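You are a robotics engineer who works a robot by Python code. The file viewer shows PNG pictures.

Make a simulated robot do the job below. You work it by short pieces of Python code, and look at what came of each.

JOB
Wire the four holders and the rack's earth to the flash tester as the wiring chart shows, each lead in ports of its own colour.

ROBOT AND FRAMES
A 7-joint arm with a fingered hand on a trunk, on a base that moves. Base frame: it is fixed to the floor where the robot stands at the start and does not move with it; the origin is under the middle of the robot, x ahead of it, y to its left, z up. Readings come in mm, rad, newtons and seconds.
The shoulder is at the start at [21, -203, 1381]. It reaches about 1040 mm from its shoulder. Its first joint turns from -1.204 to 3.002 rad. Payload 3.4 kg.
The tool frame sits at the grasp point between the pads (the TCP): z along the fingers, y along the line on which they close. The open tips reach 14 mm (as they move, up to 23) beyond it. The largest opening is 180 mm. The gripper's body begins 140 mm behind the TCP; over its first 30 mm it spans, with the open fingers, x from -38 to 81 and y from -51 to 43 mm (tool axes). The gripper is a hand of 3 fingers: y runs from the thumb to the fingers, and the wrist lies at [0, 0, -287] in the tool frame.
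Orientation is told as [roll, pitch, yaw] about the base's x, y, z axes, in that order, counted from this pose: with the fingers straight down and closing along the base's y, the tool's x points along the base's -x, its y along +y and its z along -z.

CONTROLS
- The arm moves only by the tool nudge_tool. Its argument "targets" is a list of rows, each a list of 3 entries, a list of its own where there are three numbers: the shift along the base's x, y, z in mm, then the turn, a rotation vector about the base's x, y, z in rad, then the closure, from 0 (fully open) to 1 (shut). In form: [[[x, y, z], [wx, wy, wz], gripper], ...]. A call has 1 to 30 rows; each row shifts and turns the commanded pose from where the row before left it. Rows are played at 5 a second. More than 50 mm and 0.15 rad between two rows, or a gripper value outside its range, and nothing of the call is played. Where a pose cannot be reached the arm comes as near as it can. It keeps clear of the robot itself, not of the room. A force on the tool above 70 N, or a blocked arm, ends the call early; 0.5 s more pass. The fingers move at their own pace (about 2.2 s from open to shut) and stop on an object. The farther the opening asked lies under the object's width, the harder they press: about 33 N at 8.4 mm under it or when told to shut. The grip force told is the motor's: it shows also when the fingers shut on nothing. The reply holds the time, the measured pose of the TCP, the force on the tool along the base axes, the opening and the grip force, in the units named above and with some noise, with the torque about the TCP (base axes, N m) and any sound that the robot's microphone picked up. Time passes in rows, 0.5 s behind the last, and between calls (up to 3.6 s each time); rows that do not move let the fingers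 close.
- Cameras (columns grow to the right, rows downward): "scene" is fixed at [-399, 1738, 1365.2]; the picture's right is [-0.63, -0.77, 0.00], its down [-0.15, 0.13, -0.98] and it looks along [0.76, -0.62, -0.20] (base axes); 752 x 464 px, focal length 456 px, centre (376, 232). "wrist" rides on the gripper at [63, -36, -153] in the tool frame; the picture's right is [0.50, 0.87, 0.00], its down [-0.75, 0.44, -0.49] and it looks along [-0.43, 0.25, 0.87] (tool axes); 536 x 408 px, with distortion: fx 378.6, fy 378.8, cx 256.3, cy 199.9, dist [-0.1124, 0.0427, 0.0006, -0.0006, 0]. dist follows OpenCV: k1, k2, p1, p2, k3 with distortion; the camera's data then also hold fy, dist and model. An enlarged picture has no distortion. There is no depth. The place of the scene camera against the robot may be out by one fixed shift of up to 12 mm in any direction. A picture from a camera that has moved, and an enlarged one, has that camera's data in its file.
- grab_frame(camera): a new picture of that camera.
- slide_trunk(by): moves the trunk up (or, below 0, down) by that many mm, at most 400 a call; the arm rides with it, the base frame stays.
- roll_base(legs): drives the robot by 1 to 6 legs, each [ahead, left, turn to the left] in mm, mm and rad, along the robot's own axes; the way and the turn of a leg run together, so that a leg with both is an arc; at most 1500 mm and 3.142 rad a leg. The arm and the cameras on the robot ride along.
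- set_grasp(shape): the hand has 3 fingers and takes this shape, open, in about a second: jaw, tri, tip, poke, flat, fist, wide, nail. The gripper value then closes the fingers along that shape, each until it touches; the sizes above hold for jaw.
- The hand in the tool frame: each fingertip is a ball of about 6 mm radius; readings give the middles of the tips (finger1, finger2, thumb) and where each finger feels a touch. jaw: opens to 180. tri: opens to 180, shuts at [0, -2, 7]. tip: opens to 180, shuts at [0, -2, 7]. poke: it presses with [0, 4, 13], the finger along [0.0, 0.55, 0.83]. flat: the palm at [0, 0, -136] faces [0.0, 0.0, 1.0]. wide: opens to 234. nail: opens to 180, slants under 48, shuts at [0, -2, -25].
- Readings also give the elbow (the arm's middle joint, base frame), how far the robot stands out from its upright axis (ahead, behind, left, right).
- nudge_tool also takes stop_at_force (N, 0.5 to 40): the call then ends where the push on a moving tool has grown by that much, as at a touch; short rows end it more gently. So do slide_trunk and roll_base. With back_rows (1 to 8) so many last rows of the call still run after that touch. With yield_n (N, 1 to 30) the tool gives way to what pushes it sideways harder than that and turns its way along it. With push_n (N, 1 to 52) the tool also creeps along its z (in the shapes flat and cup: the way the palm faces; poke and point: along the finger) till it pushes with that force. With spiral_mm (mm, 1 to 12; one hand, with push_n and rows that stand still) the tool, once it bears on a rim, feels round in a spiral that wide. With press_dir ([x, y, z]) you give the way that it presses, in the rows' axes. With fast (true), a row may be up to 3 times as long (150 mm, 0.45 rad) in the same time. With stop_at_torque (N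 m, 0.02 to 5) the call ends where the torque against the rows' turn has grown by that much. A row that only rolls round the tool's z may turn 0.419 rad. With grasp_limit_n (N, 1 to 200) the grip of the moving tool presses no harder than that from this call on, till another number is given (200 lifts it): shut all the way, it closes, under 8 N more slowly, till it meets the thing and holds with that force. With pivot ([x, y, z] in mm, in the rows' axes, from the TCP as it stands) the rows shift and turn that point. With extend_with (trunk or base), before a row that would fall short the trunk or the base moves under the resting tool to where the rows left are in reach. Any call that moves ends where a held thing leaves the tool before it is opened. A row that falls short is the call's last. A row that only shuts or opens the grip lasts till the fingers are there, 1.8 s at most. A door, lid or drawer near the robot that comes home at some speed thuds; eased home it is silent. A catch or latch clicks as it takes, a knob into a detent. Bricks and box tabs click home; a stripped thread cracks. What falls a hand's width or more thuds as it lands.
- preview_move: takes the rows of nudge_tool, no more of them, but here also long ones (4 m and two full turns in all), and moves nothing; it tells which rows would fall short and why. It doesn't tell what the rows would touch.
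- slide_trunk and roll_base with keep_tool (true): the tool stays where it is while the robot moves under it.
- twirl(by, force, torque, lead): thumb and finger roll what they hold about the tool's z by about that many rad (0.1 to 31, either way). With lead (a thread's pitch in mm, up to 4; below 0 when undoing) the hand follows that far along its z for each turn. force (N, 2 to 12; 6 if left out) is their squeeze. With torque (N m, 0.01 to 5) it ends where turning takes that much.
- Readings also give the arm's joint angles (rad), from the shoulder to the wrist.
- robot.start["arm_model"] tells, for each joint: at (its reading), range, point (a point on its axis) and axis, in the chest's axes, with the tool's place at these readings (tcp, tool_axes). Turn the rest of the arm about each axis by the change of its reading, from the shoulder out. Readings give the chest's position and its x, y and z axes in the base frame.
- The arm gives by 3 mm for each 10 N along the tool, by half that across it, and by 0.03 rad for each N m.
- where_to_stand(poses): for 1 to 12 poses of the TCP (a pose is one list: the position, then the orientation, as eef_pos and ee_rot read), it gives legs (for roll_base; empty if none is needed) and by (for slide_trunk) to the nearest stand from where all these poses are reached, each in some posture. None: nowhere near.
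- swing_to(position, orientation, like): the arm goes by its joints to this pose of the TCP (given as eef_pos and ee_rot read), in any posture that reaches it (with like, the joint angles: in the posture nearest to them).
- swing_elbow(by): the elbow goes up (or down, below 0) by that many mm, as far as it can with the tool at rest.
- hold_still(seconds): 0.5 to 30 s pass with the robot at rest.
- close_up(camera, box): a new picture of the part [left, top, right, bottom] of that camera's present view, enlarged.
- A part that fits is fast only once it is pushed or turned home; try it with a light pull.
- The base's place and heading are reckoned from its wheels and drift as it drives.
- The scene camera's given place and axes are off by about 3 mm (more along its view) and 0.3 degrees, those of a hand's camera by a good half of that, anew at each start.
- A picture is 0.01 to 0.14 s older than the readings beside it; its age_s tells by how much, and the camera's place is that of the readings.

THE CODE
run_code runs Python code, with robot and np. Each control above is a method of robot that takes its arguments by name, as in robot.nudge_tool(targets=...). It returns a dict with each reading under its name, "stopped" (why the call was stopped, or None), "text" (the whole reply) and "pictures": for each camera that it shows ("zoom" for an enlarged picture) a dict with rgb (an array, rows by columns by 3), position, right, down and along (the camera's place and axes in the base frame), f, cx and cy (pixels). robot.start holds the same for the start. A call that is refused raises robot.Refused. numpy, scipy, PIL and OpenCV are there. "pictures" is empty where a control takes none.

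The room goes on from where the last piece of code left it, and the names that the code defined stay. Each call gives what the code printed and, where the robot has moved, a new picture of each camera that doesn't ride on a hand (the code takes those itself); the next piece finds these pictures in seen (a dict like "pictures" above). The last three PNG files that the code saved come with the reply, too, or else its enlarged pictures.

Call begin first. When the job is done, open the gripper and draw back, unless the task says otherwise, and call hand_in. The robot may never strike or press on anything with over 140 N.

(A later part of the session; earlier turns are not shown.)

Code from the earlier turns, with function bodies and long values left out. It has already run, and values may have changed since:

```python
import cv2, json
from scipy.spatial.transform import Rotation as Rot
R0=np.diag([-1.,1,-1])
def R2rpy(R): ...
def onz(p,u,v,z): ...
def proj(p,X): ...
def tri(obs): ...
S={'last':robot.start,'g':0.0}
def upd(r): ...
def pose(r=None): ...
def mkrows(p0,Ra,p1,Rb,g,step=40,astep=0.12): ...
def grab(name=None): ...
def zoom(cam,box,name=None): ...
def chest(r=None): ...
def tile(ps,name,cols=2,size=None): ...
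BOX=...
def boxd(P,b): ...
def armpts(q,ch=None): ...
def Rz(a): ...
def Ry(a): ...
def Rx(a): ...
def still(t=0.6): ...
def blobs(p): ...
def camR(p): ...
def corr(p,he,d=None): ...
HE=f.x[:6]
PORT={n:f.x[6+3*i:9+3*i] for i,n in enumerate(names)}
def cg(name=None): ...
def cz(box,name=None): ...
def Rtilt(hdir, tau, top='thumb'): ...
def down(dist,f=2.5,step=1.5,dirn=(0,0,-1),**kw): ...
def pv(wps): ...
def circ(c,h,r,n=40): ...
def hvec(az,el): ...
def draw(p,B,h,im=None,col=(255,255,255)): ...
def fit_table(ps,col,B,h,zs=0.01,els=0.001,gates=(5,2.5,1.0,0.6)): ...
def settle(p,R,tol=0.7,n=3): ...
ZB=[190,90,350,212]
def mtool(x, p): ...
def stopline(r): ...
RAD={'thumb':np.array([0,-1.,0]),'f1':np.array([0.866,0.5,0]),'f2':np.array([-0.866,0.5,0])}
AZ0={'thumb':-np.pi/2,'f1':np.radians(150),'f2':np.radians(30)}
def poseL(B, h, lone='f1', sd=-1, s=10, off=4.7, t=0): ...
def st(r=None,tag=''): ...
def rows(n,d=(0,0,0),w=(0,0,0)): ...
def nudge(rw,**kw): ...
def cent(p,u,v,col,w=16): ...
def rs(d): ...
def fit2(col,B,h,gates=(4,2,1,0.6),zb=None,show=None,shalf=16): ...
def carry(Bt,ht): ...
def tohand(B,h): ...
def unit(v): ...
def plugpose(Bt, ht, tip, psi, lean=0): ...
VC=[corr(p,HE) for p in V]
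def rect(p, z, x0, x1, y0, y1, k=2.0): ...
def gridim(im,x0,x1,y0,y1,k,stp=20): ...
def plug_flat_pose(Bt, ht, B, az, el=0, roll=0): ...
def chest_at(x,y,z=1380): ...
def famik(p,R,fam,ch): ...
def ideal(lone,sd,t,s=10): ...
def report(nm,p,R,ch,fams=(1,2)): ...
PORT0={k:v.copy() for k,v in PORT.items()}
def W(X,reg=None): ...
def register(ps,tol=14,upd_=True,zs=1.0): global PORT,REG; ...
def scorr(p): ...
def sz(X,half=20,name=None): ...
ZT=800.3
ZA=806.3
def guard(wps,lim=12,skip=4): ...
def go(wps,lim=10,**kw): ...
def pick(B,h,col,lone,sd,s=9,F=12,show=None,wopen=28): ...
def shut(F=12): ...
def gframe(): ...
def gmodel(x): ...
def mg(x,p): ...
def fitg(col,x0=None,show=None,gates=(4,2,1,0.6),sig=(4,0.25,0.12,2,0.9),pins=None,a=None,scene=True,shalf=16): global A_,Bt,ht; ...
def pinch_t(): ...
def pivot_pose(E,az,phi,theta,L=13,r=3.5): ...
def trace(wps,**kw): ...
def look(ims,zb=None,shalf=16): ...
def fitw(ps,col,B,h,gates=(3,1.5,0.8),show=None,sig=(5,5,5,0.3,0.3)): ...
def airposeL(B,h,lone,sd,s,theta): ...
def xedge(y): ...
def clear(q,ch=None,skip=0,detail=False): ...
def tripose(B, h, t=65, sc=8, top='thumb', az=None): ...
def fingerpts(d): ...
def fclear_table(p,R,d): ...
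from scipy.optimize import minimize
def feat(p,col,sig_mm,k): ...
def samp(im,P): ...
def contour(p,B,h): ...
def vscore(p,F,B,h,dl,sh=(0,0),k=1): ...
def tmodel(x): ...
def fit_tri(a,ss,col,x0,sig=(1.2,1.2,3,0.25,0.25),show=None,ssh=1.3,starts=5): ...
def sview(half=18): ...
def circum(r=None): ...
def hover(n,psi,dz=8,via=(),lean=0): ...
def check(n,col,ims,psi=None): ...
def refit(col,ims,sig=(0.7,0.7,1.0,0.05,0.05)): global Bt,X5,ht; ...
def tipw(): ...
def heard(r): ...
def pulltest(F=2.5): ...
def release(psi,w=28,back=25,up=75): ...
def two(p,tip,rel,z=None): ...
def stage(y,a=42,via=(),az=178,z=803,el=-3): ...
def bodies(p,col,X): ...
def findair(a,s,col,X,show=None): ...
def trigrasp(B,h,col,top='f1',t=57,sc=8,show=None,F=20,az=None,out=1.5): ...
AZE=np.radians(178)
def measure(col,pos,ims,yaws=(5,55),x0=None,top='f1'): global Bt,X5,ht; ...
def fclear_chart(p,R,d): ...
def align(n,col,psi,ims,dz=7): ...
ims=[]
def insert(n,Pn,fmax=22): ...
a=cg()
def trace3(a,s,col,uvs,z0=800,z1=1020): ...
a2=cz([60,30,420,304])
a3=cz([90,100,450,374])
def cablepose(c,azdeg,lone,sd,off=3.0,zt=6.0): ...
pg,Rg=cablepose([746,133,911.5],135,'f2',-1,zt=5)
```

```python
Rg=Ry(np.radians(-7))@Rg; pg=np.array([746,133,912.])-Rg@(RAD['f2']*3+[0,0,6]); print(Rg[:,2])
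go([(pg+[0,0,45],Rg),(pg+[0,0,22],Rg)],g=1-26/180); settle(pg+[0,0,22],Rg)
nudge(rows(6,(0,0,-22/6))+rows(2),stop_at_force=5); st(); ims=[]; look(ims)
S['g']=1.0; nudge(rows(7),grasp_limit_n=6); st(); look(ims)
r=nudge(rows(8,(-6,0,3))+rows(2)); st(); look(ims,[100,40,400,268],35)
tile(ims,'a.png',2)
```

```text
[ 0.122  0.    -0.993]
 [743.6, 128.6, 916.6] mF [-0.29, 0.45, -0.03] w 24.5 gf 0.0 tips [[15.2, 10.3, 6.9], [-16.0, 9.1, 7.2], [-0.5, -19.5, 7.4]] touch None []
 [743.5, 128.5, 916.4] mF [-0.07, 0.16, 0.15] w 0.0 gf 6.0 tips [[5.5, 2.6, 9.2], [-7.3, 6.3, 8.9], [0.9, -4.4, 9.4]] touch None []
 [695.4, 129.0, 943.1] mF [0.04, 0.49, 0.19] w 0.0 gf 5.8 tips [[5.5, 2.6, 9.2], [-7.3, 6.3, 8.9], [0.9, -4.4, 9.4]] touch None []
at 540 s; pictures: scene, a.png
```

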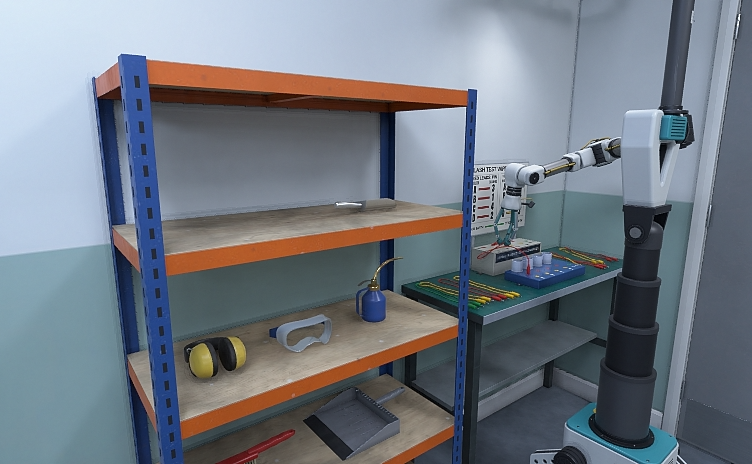

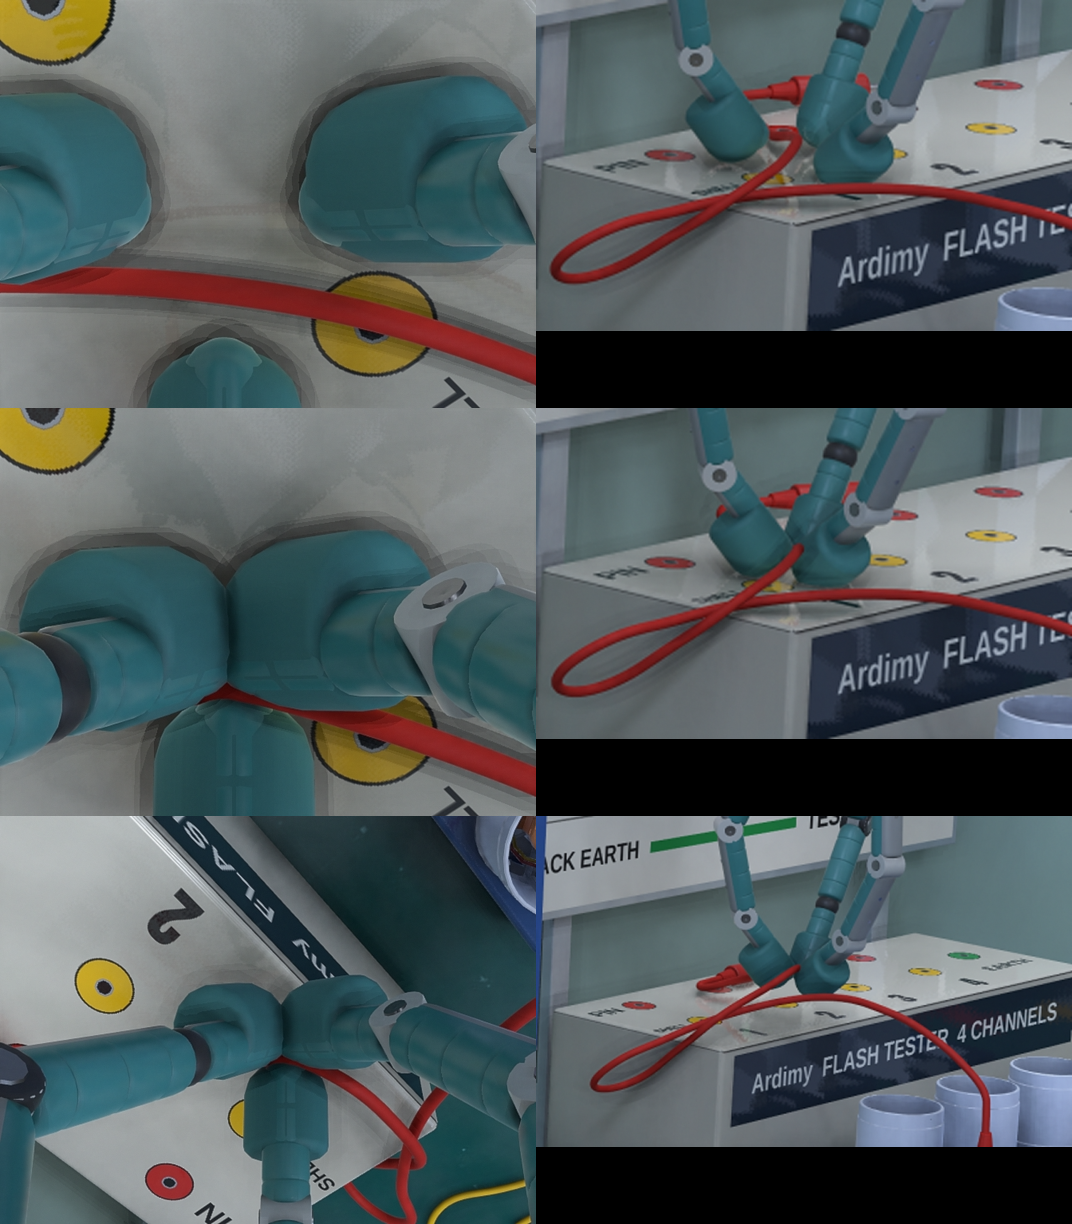

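```python
p0,Ra=pose()
go([(np.array([665,140,970.]),Ra),(np.array([640,160,1030.]),Rz(np.radians(15))@R0)],step=10); nudge(rows(2)); st()
s=sz([660,150,930],60,'b.png'); a=cg('a.png')
```

```text
[638.2, 160.7, 1029.2] mF [0.36, 0.24, -0.31] w 0.0 gf 6.4 tips [[5.5, 3.4, 7.7], [-7.3, 6.3, 8.9], [0.9, -4.4, 9.4]] touch None []
at 544 s; pictures: scene, b.png, a.png
```

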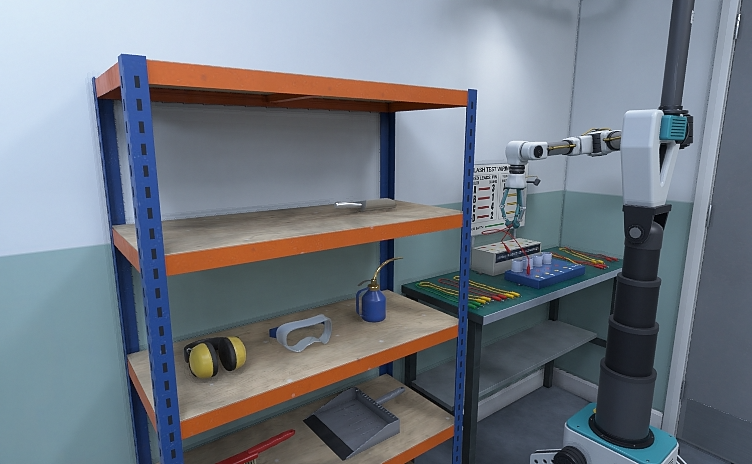

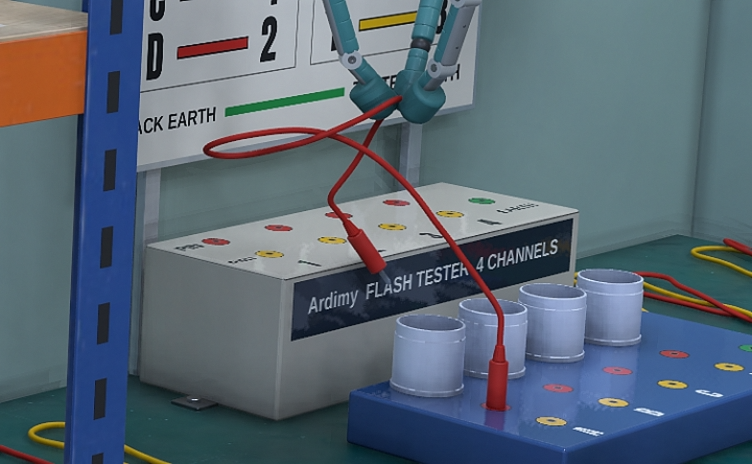

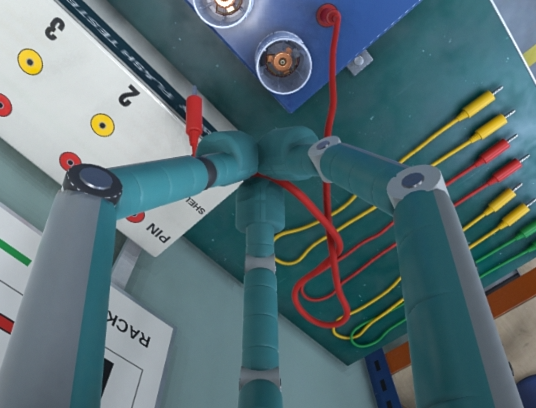

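```python
c_,e=tri([(a,195,112),(s,366,250)]); print(c_,e); tipc,e=tri([(a,192,86),(s,388,283)]); print(tipc,e)
p0,Ra=pose(); d=np.array([718,45,915])-tipc; print(d)
go([(p0+[0,0,d[2]+8],Ra),(p0+d,Ra)],step=8); nudge(rows(4)); s1=sz([700,100,940],45)
p0,Ra=pose()
go([(p0+[0,3,-22],Ra),(p0+[5,35,-60],Ra),(p0+[5,55,-95],Ra)],step=6); nudge(rows(3)); st()
s2=sz([700,100,940],45); tile([s1,s2],'b.png',2); a=cg('a.png')
```

```text
[675.972 134.713 911.927] [1.0813246921345507, 1.08132469213454]
[668.202 120.804 888.961] [0.21970365194518723, 0.21970365194505906]
[ 49.798 -75.804  26.039]
 [693.9, 138.0, 960.3] mF [0.35, 0.08, -0.11] w 0.0 gf 6.1 tips [[5.5, 3.4, 7.7], [-7.3, 6.3, 8.9], [0.9, -4.4, 9.4]] touch None []
at 556 s; pictures: scene, b.png, a.png
```

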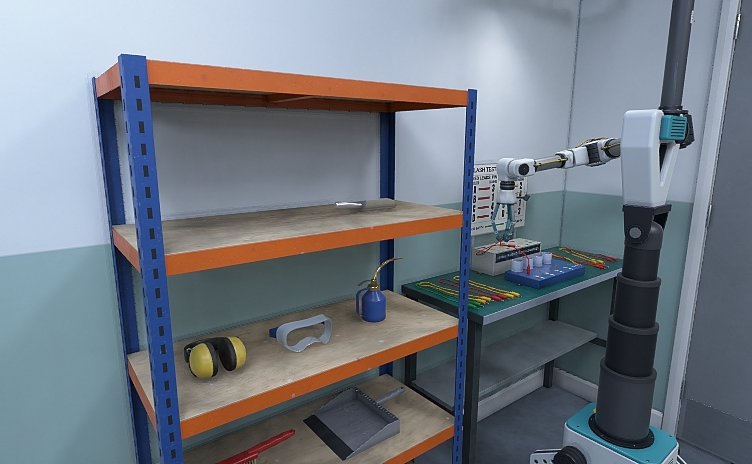

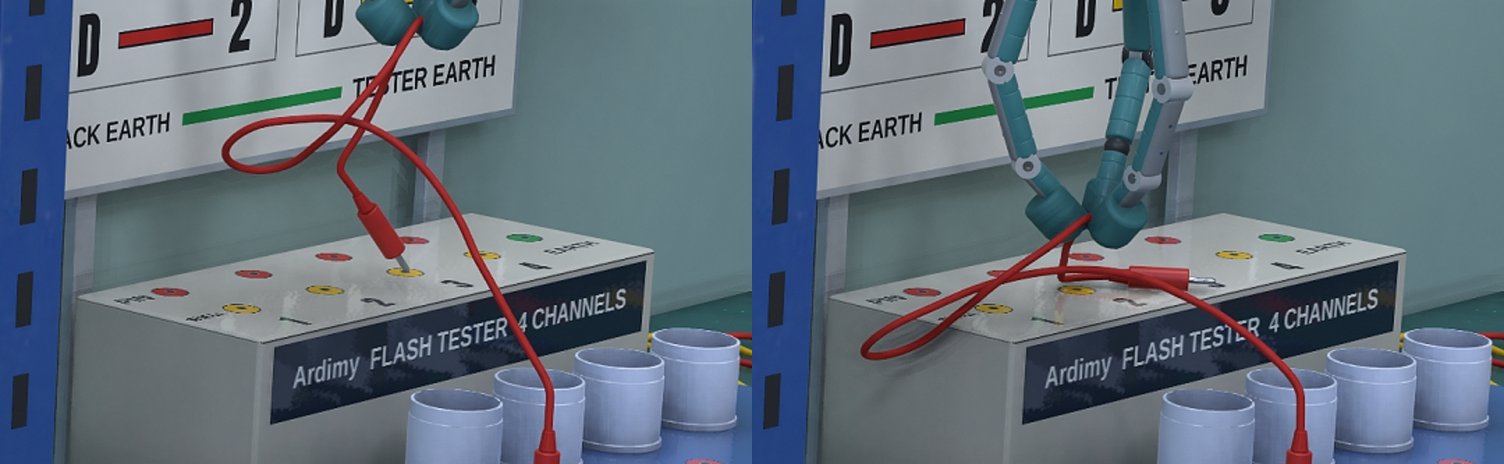

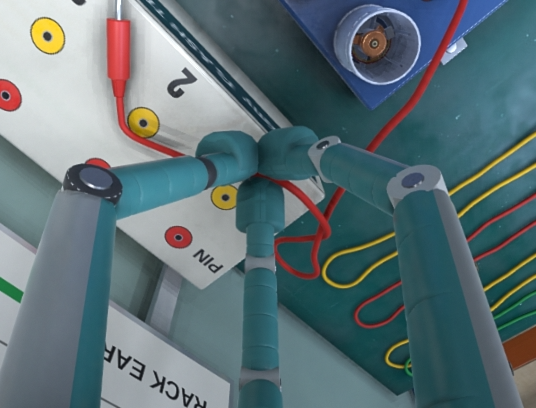

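```python
p0,Ra=pose(); go([(p0+[8,5,-25],Ra)],step=6); S['g']=1-30/180; nudge(rows(4)); nudge(rows(5,(0,0,9)))
def surface(z):
    global ZT,ZA
    ZT=z; ZA=z+6
surface(900.5)
go([(np.array([700,55,975.]),Rz(np.radians(15))@R0)],g=1-70/180); nudge(rows(2))
a=cz([130,40,400,245])
def findflat(a,col,X,azg,show=None,k=0):
    b=bodies(a,col,X); b=[o for o in b if o[2]>200 and o[2]<520][k]
    c=onz(a,*b[0],ZA); h=unit(onz(a,*(b[0]+20*b[1]),ZA)-c); h*=np.sign(h@hvec(np.radians(azg),0))
    B,h=fit_table([a],col,c-14.5*h,h)
    if show is not None: show.append(draw(a,B,h))
    return B,h
ims=[]; B,h=findflat(a,'r',[712,50,ZA],225,ims); tile(ims,'a.png',1)
for lone,sd in [('thumb',1),('f1',-1)]:
    pg,Rg=poseL(B,h,lone,sd,14); print(lone,pg,R2rpy(Rg),fclear_chart(pg,Rg,30),guard([(pg+[0,0,30],Rg),(pg,Rg)]))
```

```text
fit B [725.462  65.631 906.5  ] az -144.4 el 0.0 [(138, 0.11)]
thumb [711.345  61.296 915.8  ] [0.    0.    0.622] 47.164690875560495 (30.60157399990908, 'chart', array([711.,  61., 916.]))
f1 [716.821  53.655 915.8  ] [ 0.     0.    -0.425] 17.000785342683685 (25.17793924205239, 'chart', array([717.,  54., 916.]))
at 564 s; pictures: scene, a.png
```

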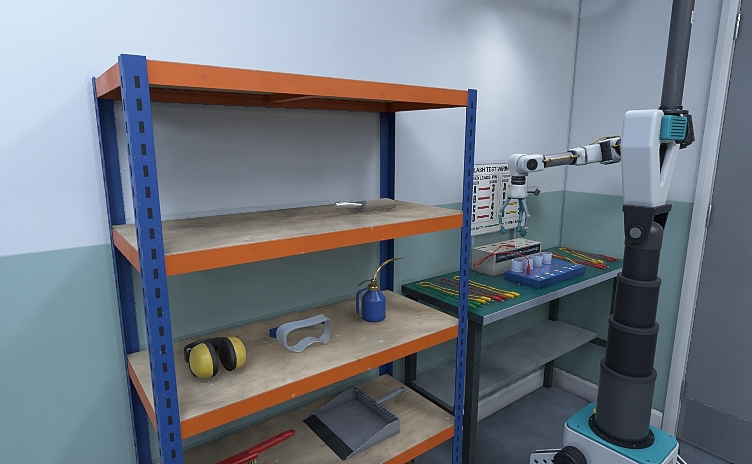

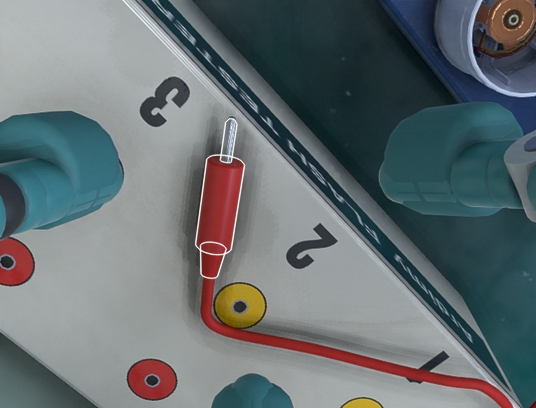

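```python
ims=[]; B,h=pick(B,h,'r','thumb',1,14,show=ims); shut(10); Bt,ht=tohand(B,h); surface(800.3)
nudge(rows(4,(0,0,5))+rows(1)); st()
p0,Ra=pose(); Rf=plug_flat_pose(Bt,ht,[0,0,0],178,-3)[1]
go([(np.array([690,90,1010.]),Ra),(np.array([600,200,1040.]),Rf),(np.array([500,265,950.]),Rf)],step=15); nudge(rows(2)); st()
s1=sz([580,230,900],65)
a,s=stage(265,42,via=[(np.array([430,268,860.]),Rf)])
tile([a,s],'a.png',2); s2=sz([540,250,840],65); tile([s1,s2],'b.png',2)
```

```text
fit B [724.282  65.255 906.5  ] az -144.6 el 0.0 [(211, 0.11)]
fit B [725.15   65.709 906.5  ] az -144.4 el 0.0 [(290, 0.05)]
pressed [711.7, 62.6, 913.9] mF [-0.04, 0.11, 1.43] w 29.0 gf 0.0 tips [[17.4, 10.2, 7.0], [-16.7, 9.9, 7.0], [-0.8, -20.3, 7.4]] touch [[16.9, 10.4, 14.5], [-18.3, 8.9, 14.9], [-1.3, -23.0, 14.4]] []
fit B [725.089  65.63  906.5  ] az -144.6 el 0.0 [(339, 0.1)]
pinch pt in hand [ 1.307 -5.294  7.398]
shut [711.6, 62.8, 913.4] mF [0.21, -0.25, 2.86] w 15.0 gf 10.3 tips [[5.6, 6.2, 4.9], [-6.0, 6.6, 5.6], [-0.1, -13.5, 6.8]] touch [[4.5, 2.2, 6.5], [-4.5, 3.2, 5.9], [-0.1, -10.0, 7.8]] []
 [710.7, 62.1, 932.2] mF None w 15.4 gf 10.1 tips [[4.9, 5.5, 5.2], [-5.5, 5.6, 4.6], [-0.1, -13.5, 6.2]] touch [[2.6, 3.2, 5.6], [-3.6, 2.6, 5.9], [0.5, -9.7, 7.5]] []
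 [499.3, 267.3, 949.3] mF [-0.33, 0.54, -0.02] w 15.4 gf 10.3 tips [[4.2, 5.5, 5.0], [-5.5, 5.6, 4.6], [0.2, -13.4, 7.5]] touch [[2.5, 3.7, 4.7], [-2.0, 3.0, 4.5], [0.3, -9.9, 7.1]] []
 [378.7, 272.7, 809.4] mF [0.04, 0.08, -0.02] w 15.4 gf 10.0 tips [[4.2, 5.5, 5.0], [-5.5, 5.6, 4.6], [0.2, -13.4, 7.5]] touch [[1.3, 3.9, 4.9], [-2.8, 3.1, 4.9], [0.6, -10.3, 7.0]] []
at 593 s; pictures: scene, a.png, b.png
```

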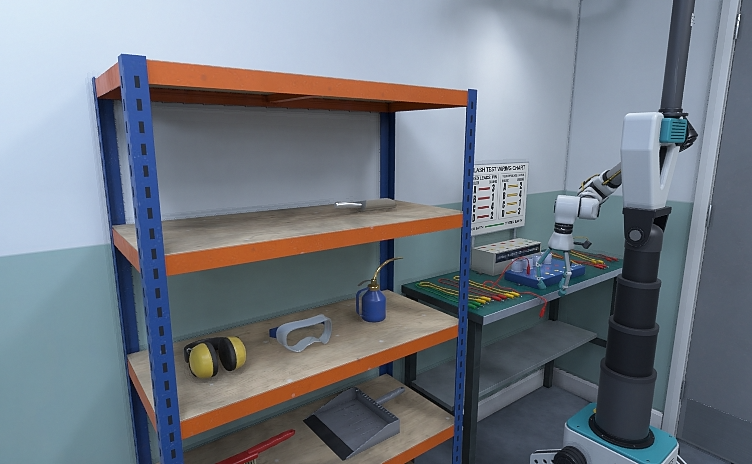

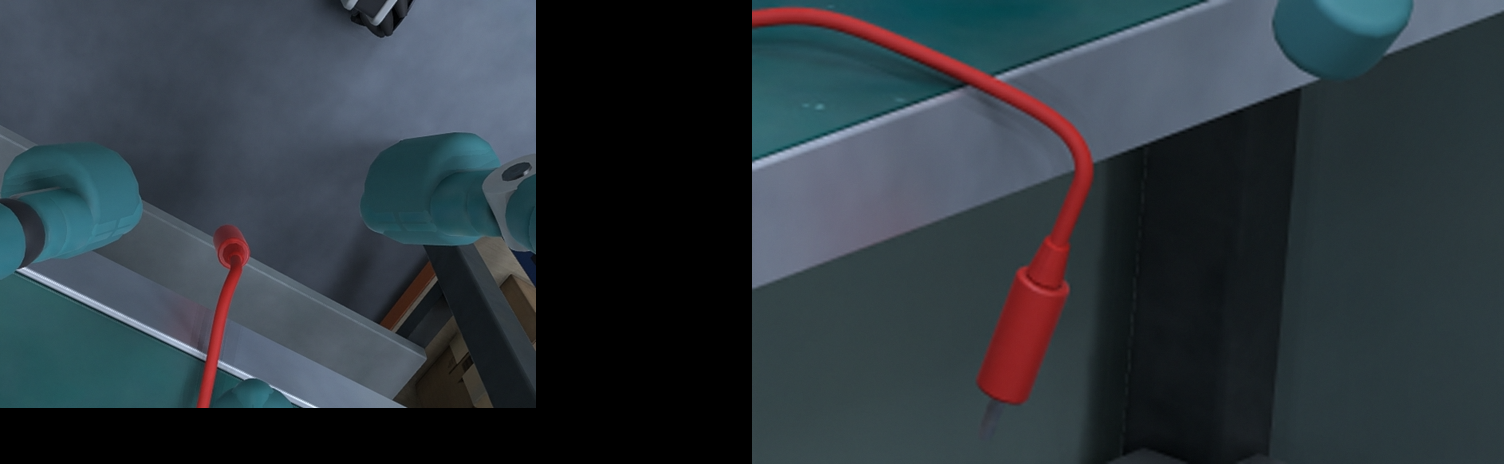

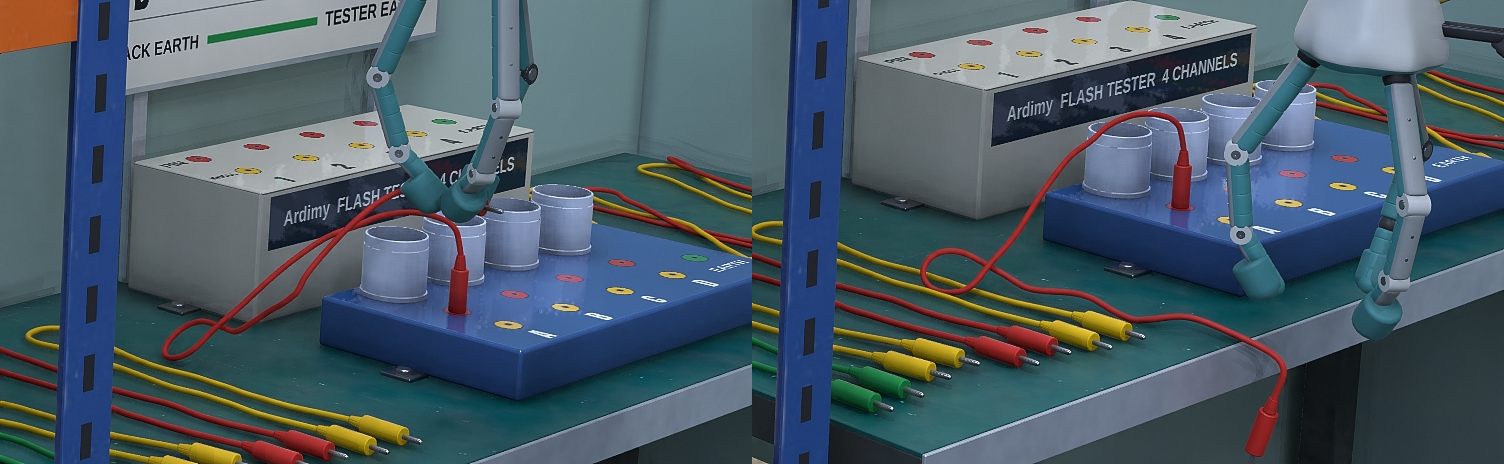

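```python
ims=[]
ba,bs=bodies(a,'r',[410,265,750])[0],bodies(s,'r',[410,265,750])[0]
c_,e=tri([(a,*ba[0]),(s,*bs[0])]); E_,e2=tri([(a,236,261),(s,1056-752,243)]); print(c_,e,E_,e2); h=unit(c_-E_)
B,h=fitw([a,s],'r',c_-15*h,h,show=ims); print(h,xedge(B[1]))
def tripose2(B,h,theta,sc=8,top='f1',az=AZE,roll=0):
    R=Rx(np.radians(roll))@Rtilt(az,np.radians(theta),top); return B+sc*h-R@np.array([0,0,6.5]),R
for th in [-10,-15,-20,-25,-30]:
    pg,Rg=tripose2(B,h,th); print(th,Rg.T@h,round(fclear_table(pg,Rg,17),1),guard([(pg+[0,0,70],Rg),(pg,Rg)]))
tile(ims,'a.png',2)
```

```text
[416.019 281.699 746.169] [0.04494462023611936, 0.044944620236007385] [409.938 281.375 768.967] [0.01623851108650566, 0.016238511086600193]
fitw B [412.286 281.509 759.669] az 1.7 el -74.6 [(52, 0.29), (210, 0.14)]
[ 0.266  0.008 -0.964] 432.4794477790818
-10 [-0.09  -0.032  0.995] -6.4 (52.4975348019335, 'table', array([413., 282., 758.]))
-15 [-0.015  0.011  1.   ] -4.2 (39.906326045965244, 'self', array([413., 282., 828.]))
-20 [0.061 0.055 0.997] -1.8 (16.775514871278546, 'self', array([412., 282., 828.]))
-25 [0.136 0.098 0.986] 0.6 (-5.281809203082105, 'self', array([412., 282., 828.]))
-30 [0.209 0.141 0.968] 3.2 (-25.991149788708668, 'self', array([411., 282., 828.]))
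at 593 s; pictures: a.png
```

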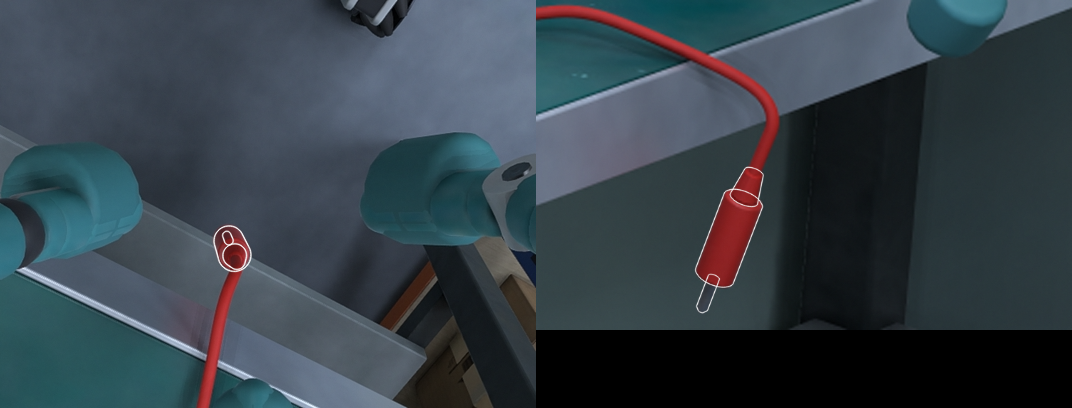

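```python
def clear(q,ch=None,skip=0,detail=False):
    P,rad=armpts(q,ch); c,C=ch or chest()
    if skip: P=P[:-skip]; rad=rad[:-skip]
    d={k:float((boxd(P,b)-rad).min()) for k,b in BOX.items()}
    d['self']=float((np.hypot(P[3:,0]-c[0],P[3:,1]-c[1])-rad[3:]-np.where(P[3:,2]>1130,95,70)).min())
    return d if detail else min(d.values())
for t in [75,78,81,84,87]:
    b_,h_=tmodel([-2,-1,8,*(RAD['f1'][:2]/np.tan(np.radians(t)))])
    print(t,[round(fclear_chart(*plugpose(b_,h_,PORT['3r']+[0,0,dz],0),d),1) for dz,d in [(5,9),(-13,9),(-13,15)]])
for th in [-27,-30]:
    pg,Rg=tripose2(B,h,th); print(th,guard([(pg-Rg[:,2]*60,Rg),(pg,Rg)]),pv([(pg-Rg[:,2]*60,Rg),(pg,Rg)]))
# camera mount in the tool frame, averaged over the survey
Ms=[(p['tR'].T@(p['position']-p['tp']),p['tR'].T@camR(p)) for p in VC]
print(np.mean([m[0] for m in Ms],0),np.std([m[0] for m in Ms],0)); Rm=Rot.from_matrix([m[1] for m in Ms]); print((Rm*Rm.mean().inv()).as_rotvec().std(0))
MP=np.mean([m[0] for m in Ms],0); MR=Rm.mean().as_matrix()
```

```text
75 [15.3, 16.0, 12.9]
78 [11.9, 11.9, 8.8]
81 [7.9, 7.9, 4.7]
84 [1.9, 1.9, 0.7]
87 [-6.2, -6.2, -6.2]
-27 (1.8118921516003184, 'self', array([384., 283., 811.])) every row is in reach
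-30 (-12.22904490929973, 'self', array([381., 283., 810.])) every row is in reach
[  62.845  -36.692 -153.316] [0.865 1.173 0.846]
[0.001 0.001 0.001]
at 593 s; pictures: scene
```

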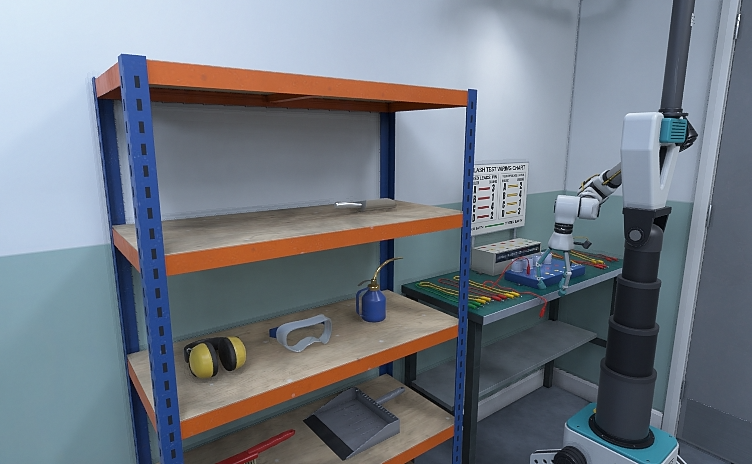

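```python
def addtool(p):
    p['tR']=camR(p)@MR.T; p['tp']=np.array(p['position'])-p['tR']@MP; return p
def cg(name=None): return addtool(corr(grab(name),HE))
def cz(box,name=None): return addtool(corr(zoom('wrist',box,name),HE))
def meanpose(n=4):
    ps=[cg() for _ in range(n)]; return np.mean([p['tp'] for p in ps],0),Rot.from_matrix([p['tR'] for p in ps]).mean().as_matrix(),np.std([p['tp'] for p in ps],0)
print(meanpose(5)[2], robot.grab_frame(camera='wrist').keys())
go([(np.array([480,200,980.]),Rz(np.radians(30))@R0)],g=0.15)
r=upd(robot.roll_base(legs=[[-58,0,0]])); print(r['robot x, y, heading'])
def survey(pts):
    ps=[]
    for pos,yaw in pts:
        go([(np.array(pos,float),Rz(np.radians(yaw))@R0)],g=0.25); nudge(rows(3))
        for _ in range(2): still(0.5); ps.append(cg())
    register(ps); return ps
ps=survey([([520,60,1040],30),([620,-10,1060],0)])
tile(ps[::2],'a.png',2)
```

```text
[0. 0. 0.] dict_keys(['stopped', 'text', 'taken', 'pictures'])
[68.4, 231.6, -0.002]
reg [-1.249  0.065  0.585 -1.717] n 37 rms 0.47
at 603 s; pictures: scene, a.png
```

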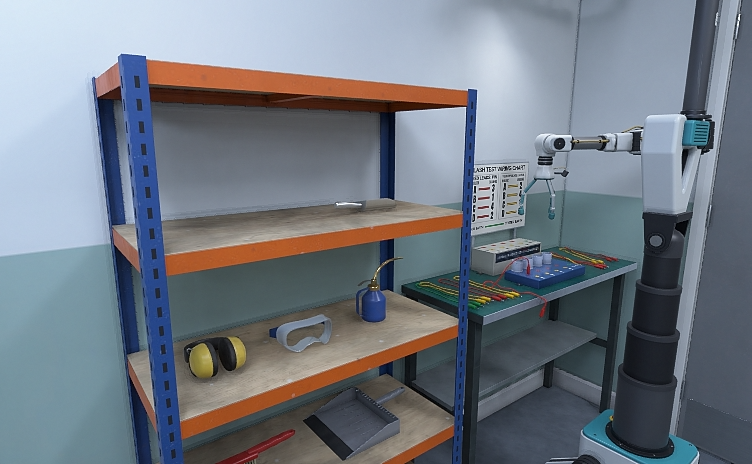

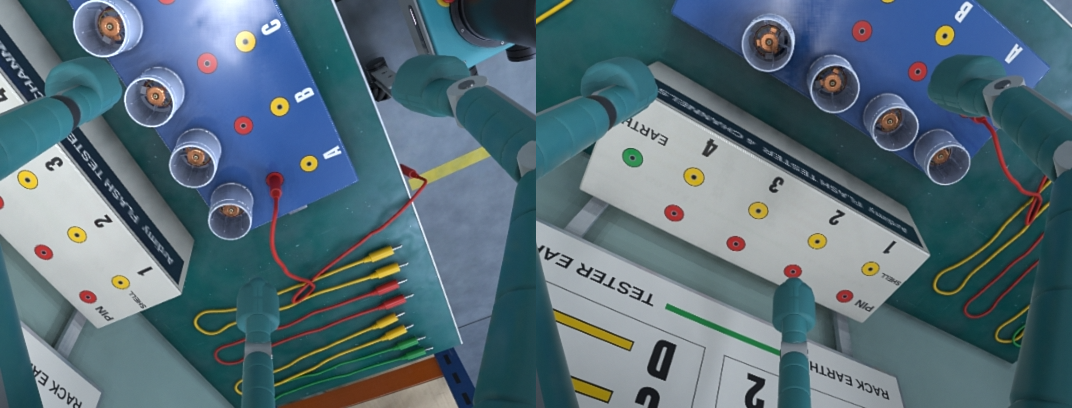

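```python
def fpose():
    p=cg(); return p['tp'],p['tR']
def fmove(p1,R1=None,step=10,extra=2,**kw):
    p0,Ra=fpose(); R1=Ra if R1 is None else R1
    return nudge(mkrows(p0,Ra,p1,R1,S['g'],step,0.1)+rows(extra),**kw)
def settle(p,R,tol=0.6,n=3):
    nudge(rows(2))
    for i in range(n):
        p0,Ra=fpose()
        if np.linalg.norm(p-p0)<tol and np.linalg.norm(Rot.from_matrix(R@Ra.T).as_rotvec())<0.008: break
        fmove(p,R)
def sview(half=18):
    p,R=fpose(); s=sz(p+R@np.array([0,0,15.]),half); s['tp'],s['tR']=p,R; return s
def tipw():
    p,R=fpose(); return p+R@(Bt+43*ht)
def tohand(B,h):
    p,R=fpose(); return R.T@(B-p),R.T@h
def carry(Bt,ht):
    p,R=fpose(); return p+R@Bt,R@ht
ims=[]
pg,Rg=tripose2(B,h,-28); off=np.array([-32,0,14.])
go([(np.array([450,230,980.]),Rz(np.radians(30))@R0),(pg+[-32,0,90],Rg),(pg+off,Rg)],g=1-26/180); settle(pg+off,Rg)
a=cz([130,60,400,265]); s=sz(B+15*h,22); B,h=fitw([a,s],'r',B,h,show=ims)
pg,Rg=tripose2(B,h,-28); print(fclear_table(pg,Rg,17))
S['g']=1-22/180; r=fmove(pg+[-14,0,3],Rg,step=5,stop_at_force=5); r=fmove(pg+[-1,0,0],Rg,step=3,stop_at_force=5); st()
a=cz(ZB); s=sz(B+15*h,22); B,h=fitw([a,s],'r',B,h,show=ims); print(tohand(B+8*h,h))
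tile(ims,'a.png',2)
```

```text
fitw B [412.71  281.753 760.072] az 3.7 el -74.6 [(43, 0.12), (127, 0.2)]
1.5803402823726742
 [408.5, 284.0, 757.7] mF [-0.06, -0.07, -0.19] w 20.5 gf 0.1 tips [[14.9, 8.7, 6.4], [-14.8, 7.9, 6.8], [0.1, -17.4, 6.8]] touch None []
fitw B [413.099 282.277 758.029] az 0.7 el -75.2 [(182, 0.17), (175, 0.23)]
(array([-1.888, -1.353,  9.585]), array([0.187, 0.127, 0.974]))
at 614 s; pictures: scene, a.png
```

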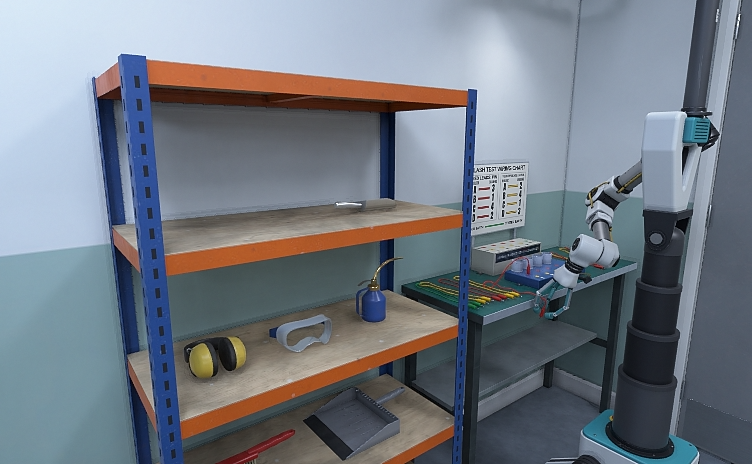

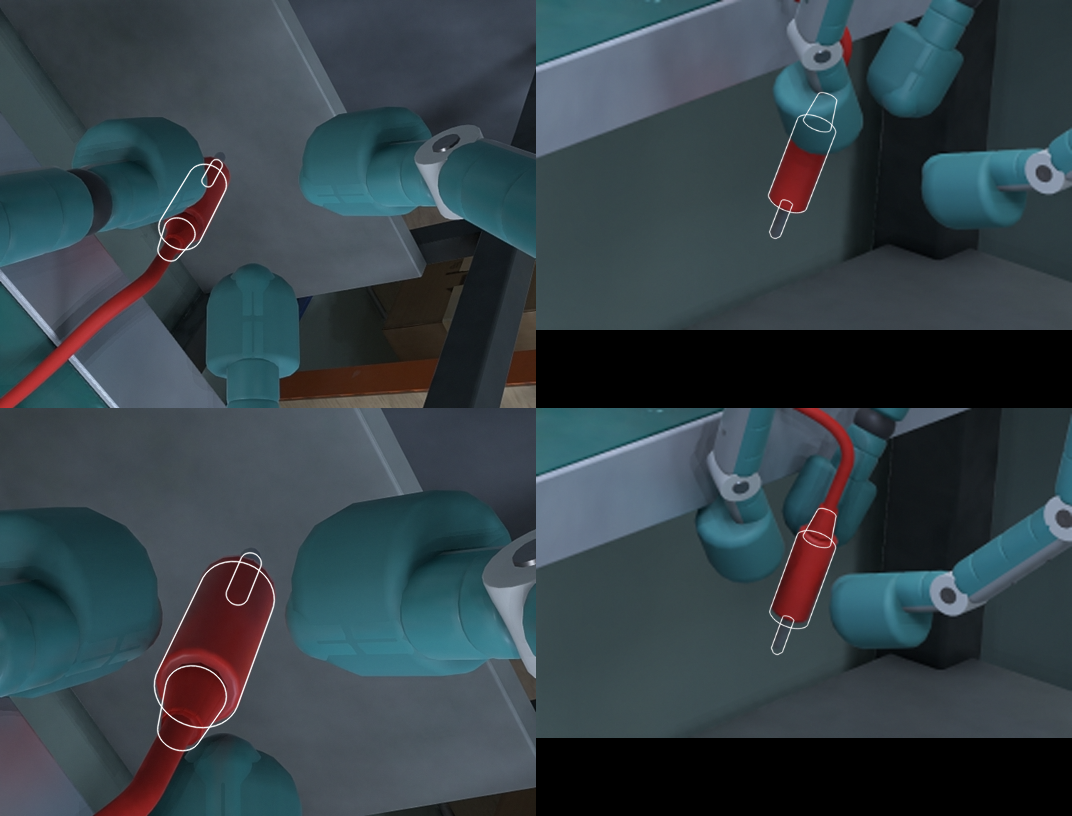

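```python
nudge(rows(1,Rg[:,2]*1.5)+rows(2))
S['g']=1.0; nudge(rows(7),grasp_limit_n=8); st(); nudge(rows(5),grasp_limit_n=25); st()
p0,Ra=pose(); ims=[]
go([(p0+[-12,0,20],Ra),(p0+[-15,0,75],Ra),(np.array([450,260,930.]),Rz(np.radians(20))@R0)],step=15)
measure('r',[520,250,1000],ims,x0=[*circum(),8,0.18,0.11]); st()
tile(ims,'a.png',3); sz([600,220,880],75,'b.png')
```

```text
[409.8, 282.8, 757.3] mF [0.13, 0.08, -0.06] w 8.5 gf 8.0 tips [[6.8, 4.0, 7.5], [-8.2, 5.4, 7.5], [0.5, -9.8, 6.9]] touch [[5.2, 2.9, 7.4], [-5.0, 3.3, 6.8], [0.1, -5.9, 5.8]] []
 [409.8, 282.8, 757.3] mF [-0.04, -0.26, 0.09] w 9.5 gf 25.3 tips [[6.8, 4.0, 7.5], [-8.3, 6.0, 7.1], [1.0, -9.0, 5.8]] touch [[4.9, 2.9, 5.9], [-4.2, 4.1, 7.2], [-0.2, -5.5, 6.7]] []
tri c [-1.819  0.888] s 10.1 h [0.108 0.005 0.994] t 83.8 tip [ 1.718  1.061 39.178] shifts [-0.037  0.156 -0.62  -0.881] score 89
 [520.6, 249.1, 1001.0] mF [-0.05, -0.11, 0.0] w 9.3 gf 25.1 tips [[6.4, 3.7, 6.2], [-7.6, 5.2, 6.3], [-0.2, -8.6, 6.6]] touch [[3.8, 3.5, 5.2], [-5.5, 3.1, 5.5], [0.7, -6.3, 6.4]] []
at 628 s; pictures: scene, a.png, b.png
```

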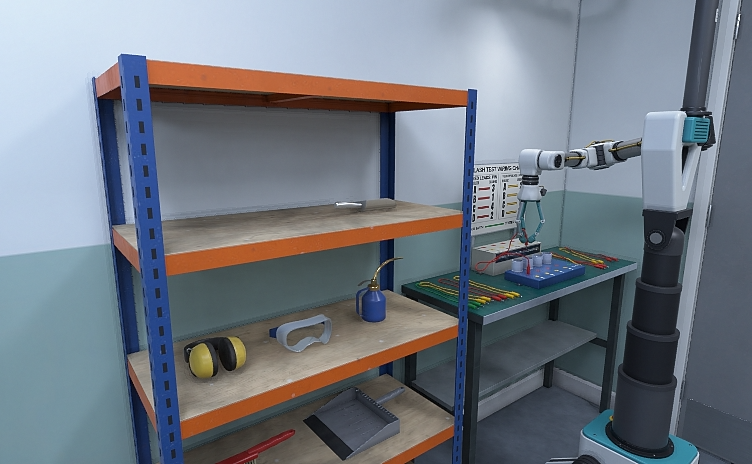

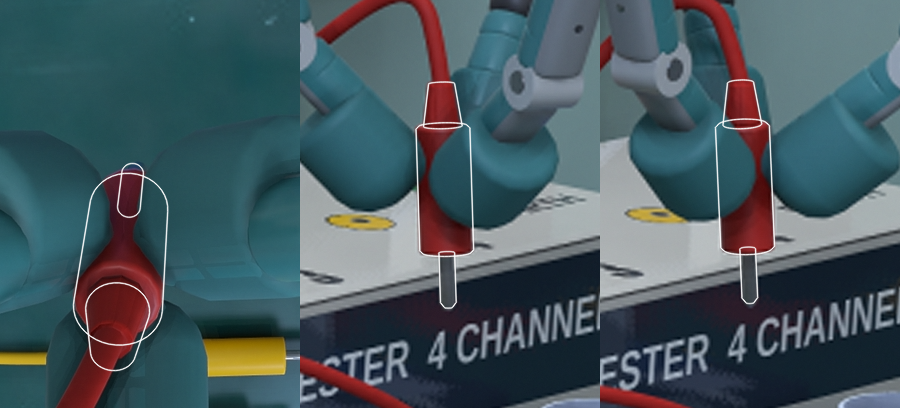

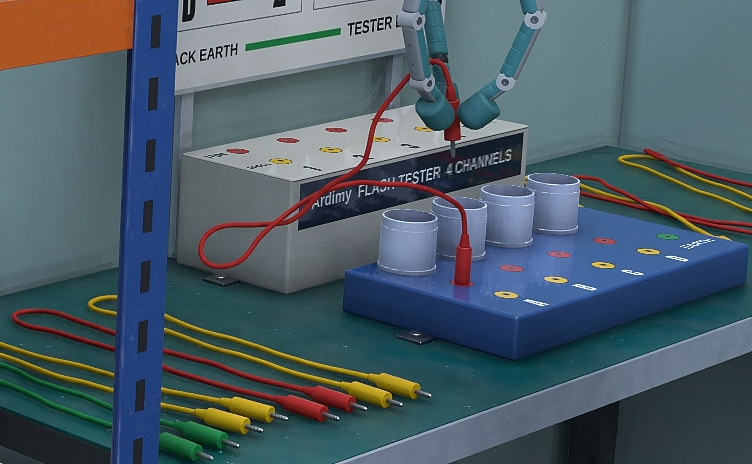

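```python
def plugpose2(tip,yaw=28,lean=0):
    R=Rz(np.radians(yaw))@R0; h=R@ht; d=np.array([0,0,-1.]); ax=np.cross(h,d)
    R=Rot.from_rotvec(ax/ max(np.linalg.norm(ax),1e-9)*np.arccos(np.clip(h@d,-1,1))).as_matrix()@R
    R=Ry(np.radians(-lean))@R
    return np.array(tip,float)-R@(Bt+43*ht),R
def ringfit(p,n,show=None):
    # port position from the (partly hidden) ring's outer edge, on the panel's plane
    P=PORT[n]; t=np.linspace(0,2*np.pi,90,endpoint=False); N=np.c_[np.cos(t),np.sin(t),0*t]; k=p['f']/((P-p['position'])@p['along'])
    F=feat(p,n[1],0.25,k)[0]
    def sc_(d): c=P+[d[0],d[1],0]; return -(samp(F,proj(p,c+(RING-0.6)*N))-samp(F,proj(p,c+(RING+0.6)*N))).sum()
    g=min(((sc_((x,y)),x,y) for x in np.arange(-3,3.1,0.4) for y in np.arange(-3,3.1,0.4)))
    f=minimize(sc_,g[1:],method='Nelder-Mead',options={'xatol':0.02,'fatol':0.02,'initial_simplex':np.array(g[1:])+np.array([[0,0],[0.3,0],[0,0.3]])})
    return P+[f.x[0],f.x[1],0],-f.fun
RING=9.3
aa=[(p,o) for p in VC[3:7] for o in blobs(p)]; rr=[]
for p,(col,u,v,A) in aa:
    n=min(PORT0,key=lambda n:np.linalg.norm(proj(p,PORT0[n])[0]-[u,v]))
    if np.linalg.norm(proj(p,PORT0[n])[0]-[u,v])<3: rr.append(9*np.sqrt(A/cv2.contourArea(proj(p,circ(PORT0[n],np.array([0,0,1.]),9,60)).astype('float32'))))
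RING=float(np.median(rr)); print('ring r',RING)
for lean in [0,3,4,5]: print(lean,[round(fclear_chart(*plugpose2(PORT['3r']+[0,0,dz],28,lean),d),1) for dz,d in [(20,9),(-13,9),(-13,15)]])
def approach(n,col,yaw,lean,ims,dz=14):
    p1,R1=plugpose2(PORT[n]+[0,0,dz],yaw,lean)
    if n[0] in '1234T' and fclear_chart(p1,R1,9)<4: raise RuntimeError('chart %.1f'%fclear_chart(p1,R1,9))
    go([(p1+[-25 if n[0] in '1234T' else 0,0,18],R1),(p1+[-3,0,0],R1)],step=10,lim=-8); nudge(rows(3))
    refit(col,ims)
    p1,R1=plugpose2(PORT[n]+[0,0,dz],yaw,lean)
    if n[0] in '1234T' and fclear_chart(p1,R1,9)<4: raise RuntimeError('chart %.1f'%fclear_chart(p1,R1,9))
    fmove(p1,R1,step=4,extra=3)
    a=cz(ZB); Pn,q=ringfit(a,n); print('port',Pn-PORT[n],'score',round(q),'tip-port',a['tp']+a['tR']@(Bt+43*ht)-Pn)
    im=draw(a,a['tp']+a['tR']@Bt,a['tR']@ht); cv2.polylines(im,[proj(a,circ(Pn,np.array([0,0,1.]),RING)).astype('int32')],True,(0,255,255),1); ims.append(im[:,100:400])
    return Pn
ims=[]
go([(np.array([560,150,1020.]),Rz(np.radians(30))@R0),(np.array([610,30,1020.]),Rz(np.radians(30))@R0),plugpose2(PORT['3r']+[-70,0,45],28,4)],step=20)
Pn=approach('3r','r',28,4,ims); tile(ims,'a.png',3); sz([700,110,910],55,'b.png')
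```

```text
ring r 8.829035068764508
0 [-0.4, -0.4, -0.4]
3 [9.3, 9.3, 6.3]
4 [11.2, 11.2, 8.2]
5 [13.0, 13.0, 10.1]
STOPPED stopped in row 1: the held thing left the tool; the commanded pose is now the measured one
Traceback (most recent call last):
  File "code89", line 35, in <module>
    Pn=approach('3r','r',28,4,ims); tile(ims,'a.png',3); sz([700,110,910],55,'b.png')
  File "code89", line 25, in approach
    go([(p1+[-25 if n[0] in '1234T' else 0,0,18],R1),(p1+[-3,0,0],R1)],step=10,lim=-8); nudge(rows(3))
    ~~^^^^^^^^^^^^^^^^^^^^^^^^^^^^^^^^^^^^^^^^^^^^^^^^^^^^^^^^^^^^^^^^^^^^^^^^^^^^^^^^
  File "code48", line 20, in go
    if r['stopped'] or 'out of reach' in r['text']: raise RuntimeError(r['text'])
                                                    ^^^^^^^^^^^^^^^^^^^^^^^^^^^^^
RuntimeError: time: 635.8
eef_pos: [752.2, 17.4, 971.7]
ee_rot: [-0.038, -0.168, 0.492]
force: [-0.1, 0.5, 0.3]
torque: [0.01, 0.02, 0.02]
width: 0.0
grip_force: 24.8
shape: jaw
fingertips: [[-14.9, -22.4, -5.7], [28.0, 0.0, -6.1], [0.0, 17.7, -1.3]]
touch: [[16.1, -1.6, -18.4], -, -]
joint angles: [1.302, 0.698, -1.504, 1.548, 1.262, -1.314, -1.187]
elbow: [395.0, -191.9, 1299.1]
joints allow a turn about the tool's z of: [5.411, -1.745]
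trunk travel left (down, up): [-487.0, 56.0]
robot x, y, heading: [68.6, 231.7, -0.002]
stands out: [713.0, 273.0, 261.0, 504.0]
chest position: [74.6, 222.6, 1380.3]
chest axes: [[1.0, 0.0003, -0.005], [-0.0003, 1.0, 0.0042], [0.005, -0.0042, 1.0]]
stopped in row 1: the held thing left the tool; the commanded pose is now the measured one
at 636 s; pictures: scene
```

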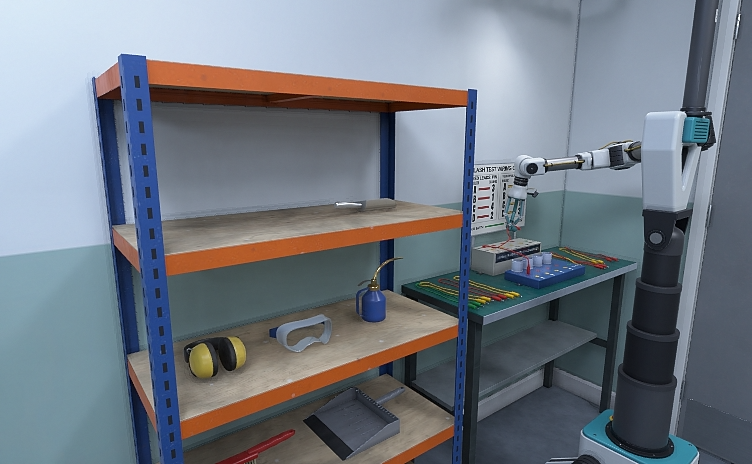

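```python
s=sz([740,40,945],28,'b.png'); a=cg('a.png')
```

```text
at 636 s; pictures: b.png, a.png
```

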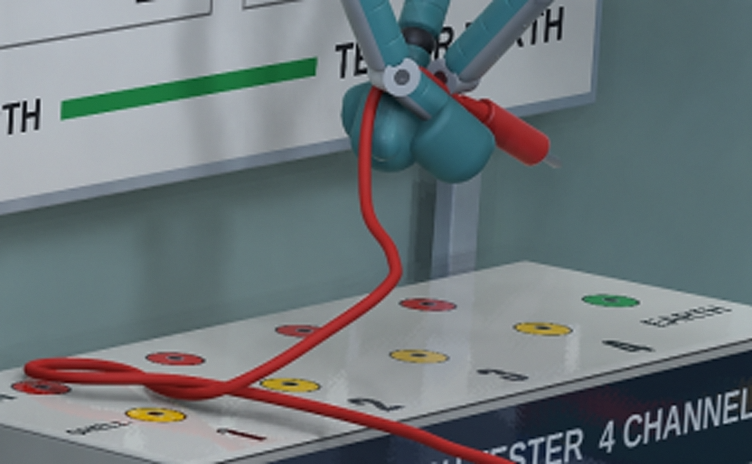

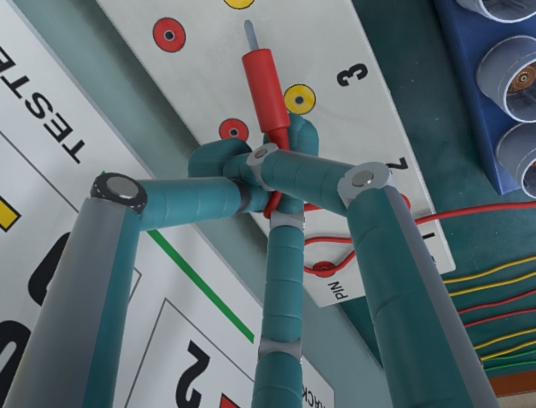

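```python
p0,Ra=pose()
go([(np.array([726,62,965.]),Rz(np.radians(28))@R0),(np.array([726,62,925.]),Rz(np.radians(28))@R0)],step=6); nudge(rows(2)); st()
ims=[]; look(ims,[100,0,400,228],30)
r=down(12,3.5,1.0); st()
S['g']=1-34/180; nudge(rows(6),grasp_limit_n=8); st(); look(ims,[100,0,400,228],30)
tile(ims,'a.png',2)
```

```text
[725.2, 61.0, 924.6] mF [0.24, 0.43, -0.08] w 0.0 gf 10.9 tips [[-13.6, -22.0, -2.1], [26.9, 1.0, -2.3], [-0.3, 16.2, -0.3]] touch [[18.5, -0.7, -16.6], None, None] []
 [725.6, 59.4, 913.4] mF None w 0.0 gf 10.9 tips [[-13.6, -22.0, -2.1], [26.9, 1.0, -2.3], [-0.3, 16.2, -0.3]] touch [[17.5, -1.1, -17.1], None, None] []
 [726.0, 60.0, 914.7] mF [-0.37, 0.12, 1.99] w 33.6 gf 0.1 tips [[19.7, 12.3, 6.5], [-20.2, 10.4, 7.7], [-0.1, -22.6, 6.7]] touch [None, [-19.4, 11.6, 13.3], [1.2, -24.6, 14.3]] []
at 646 s; pictures: scene, a.png
```

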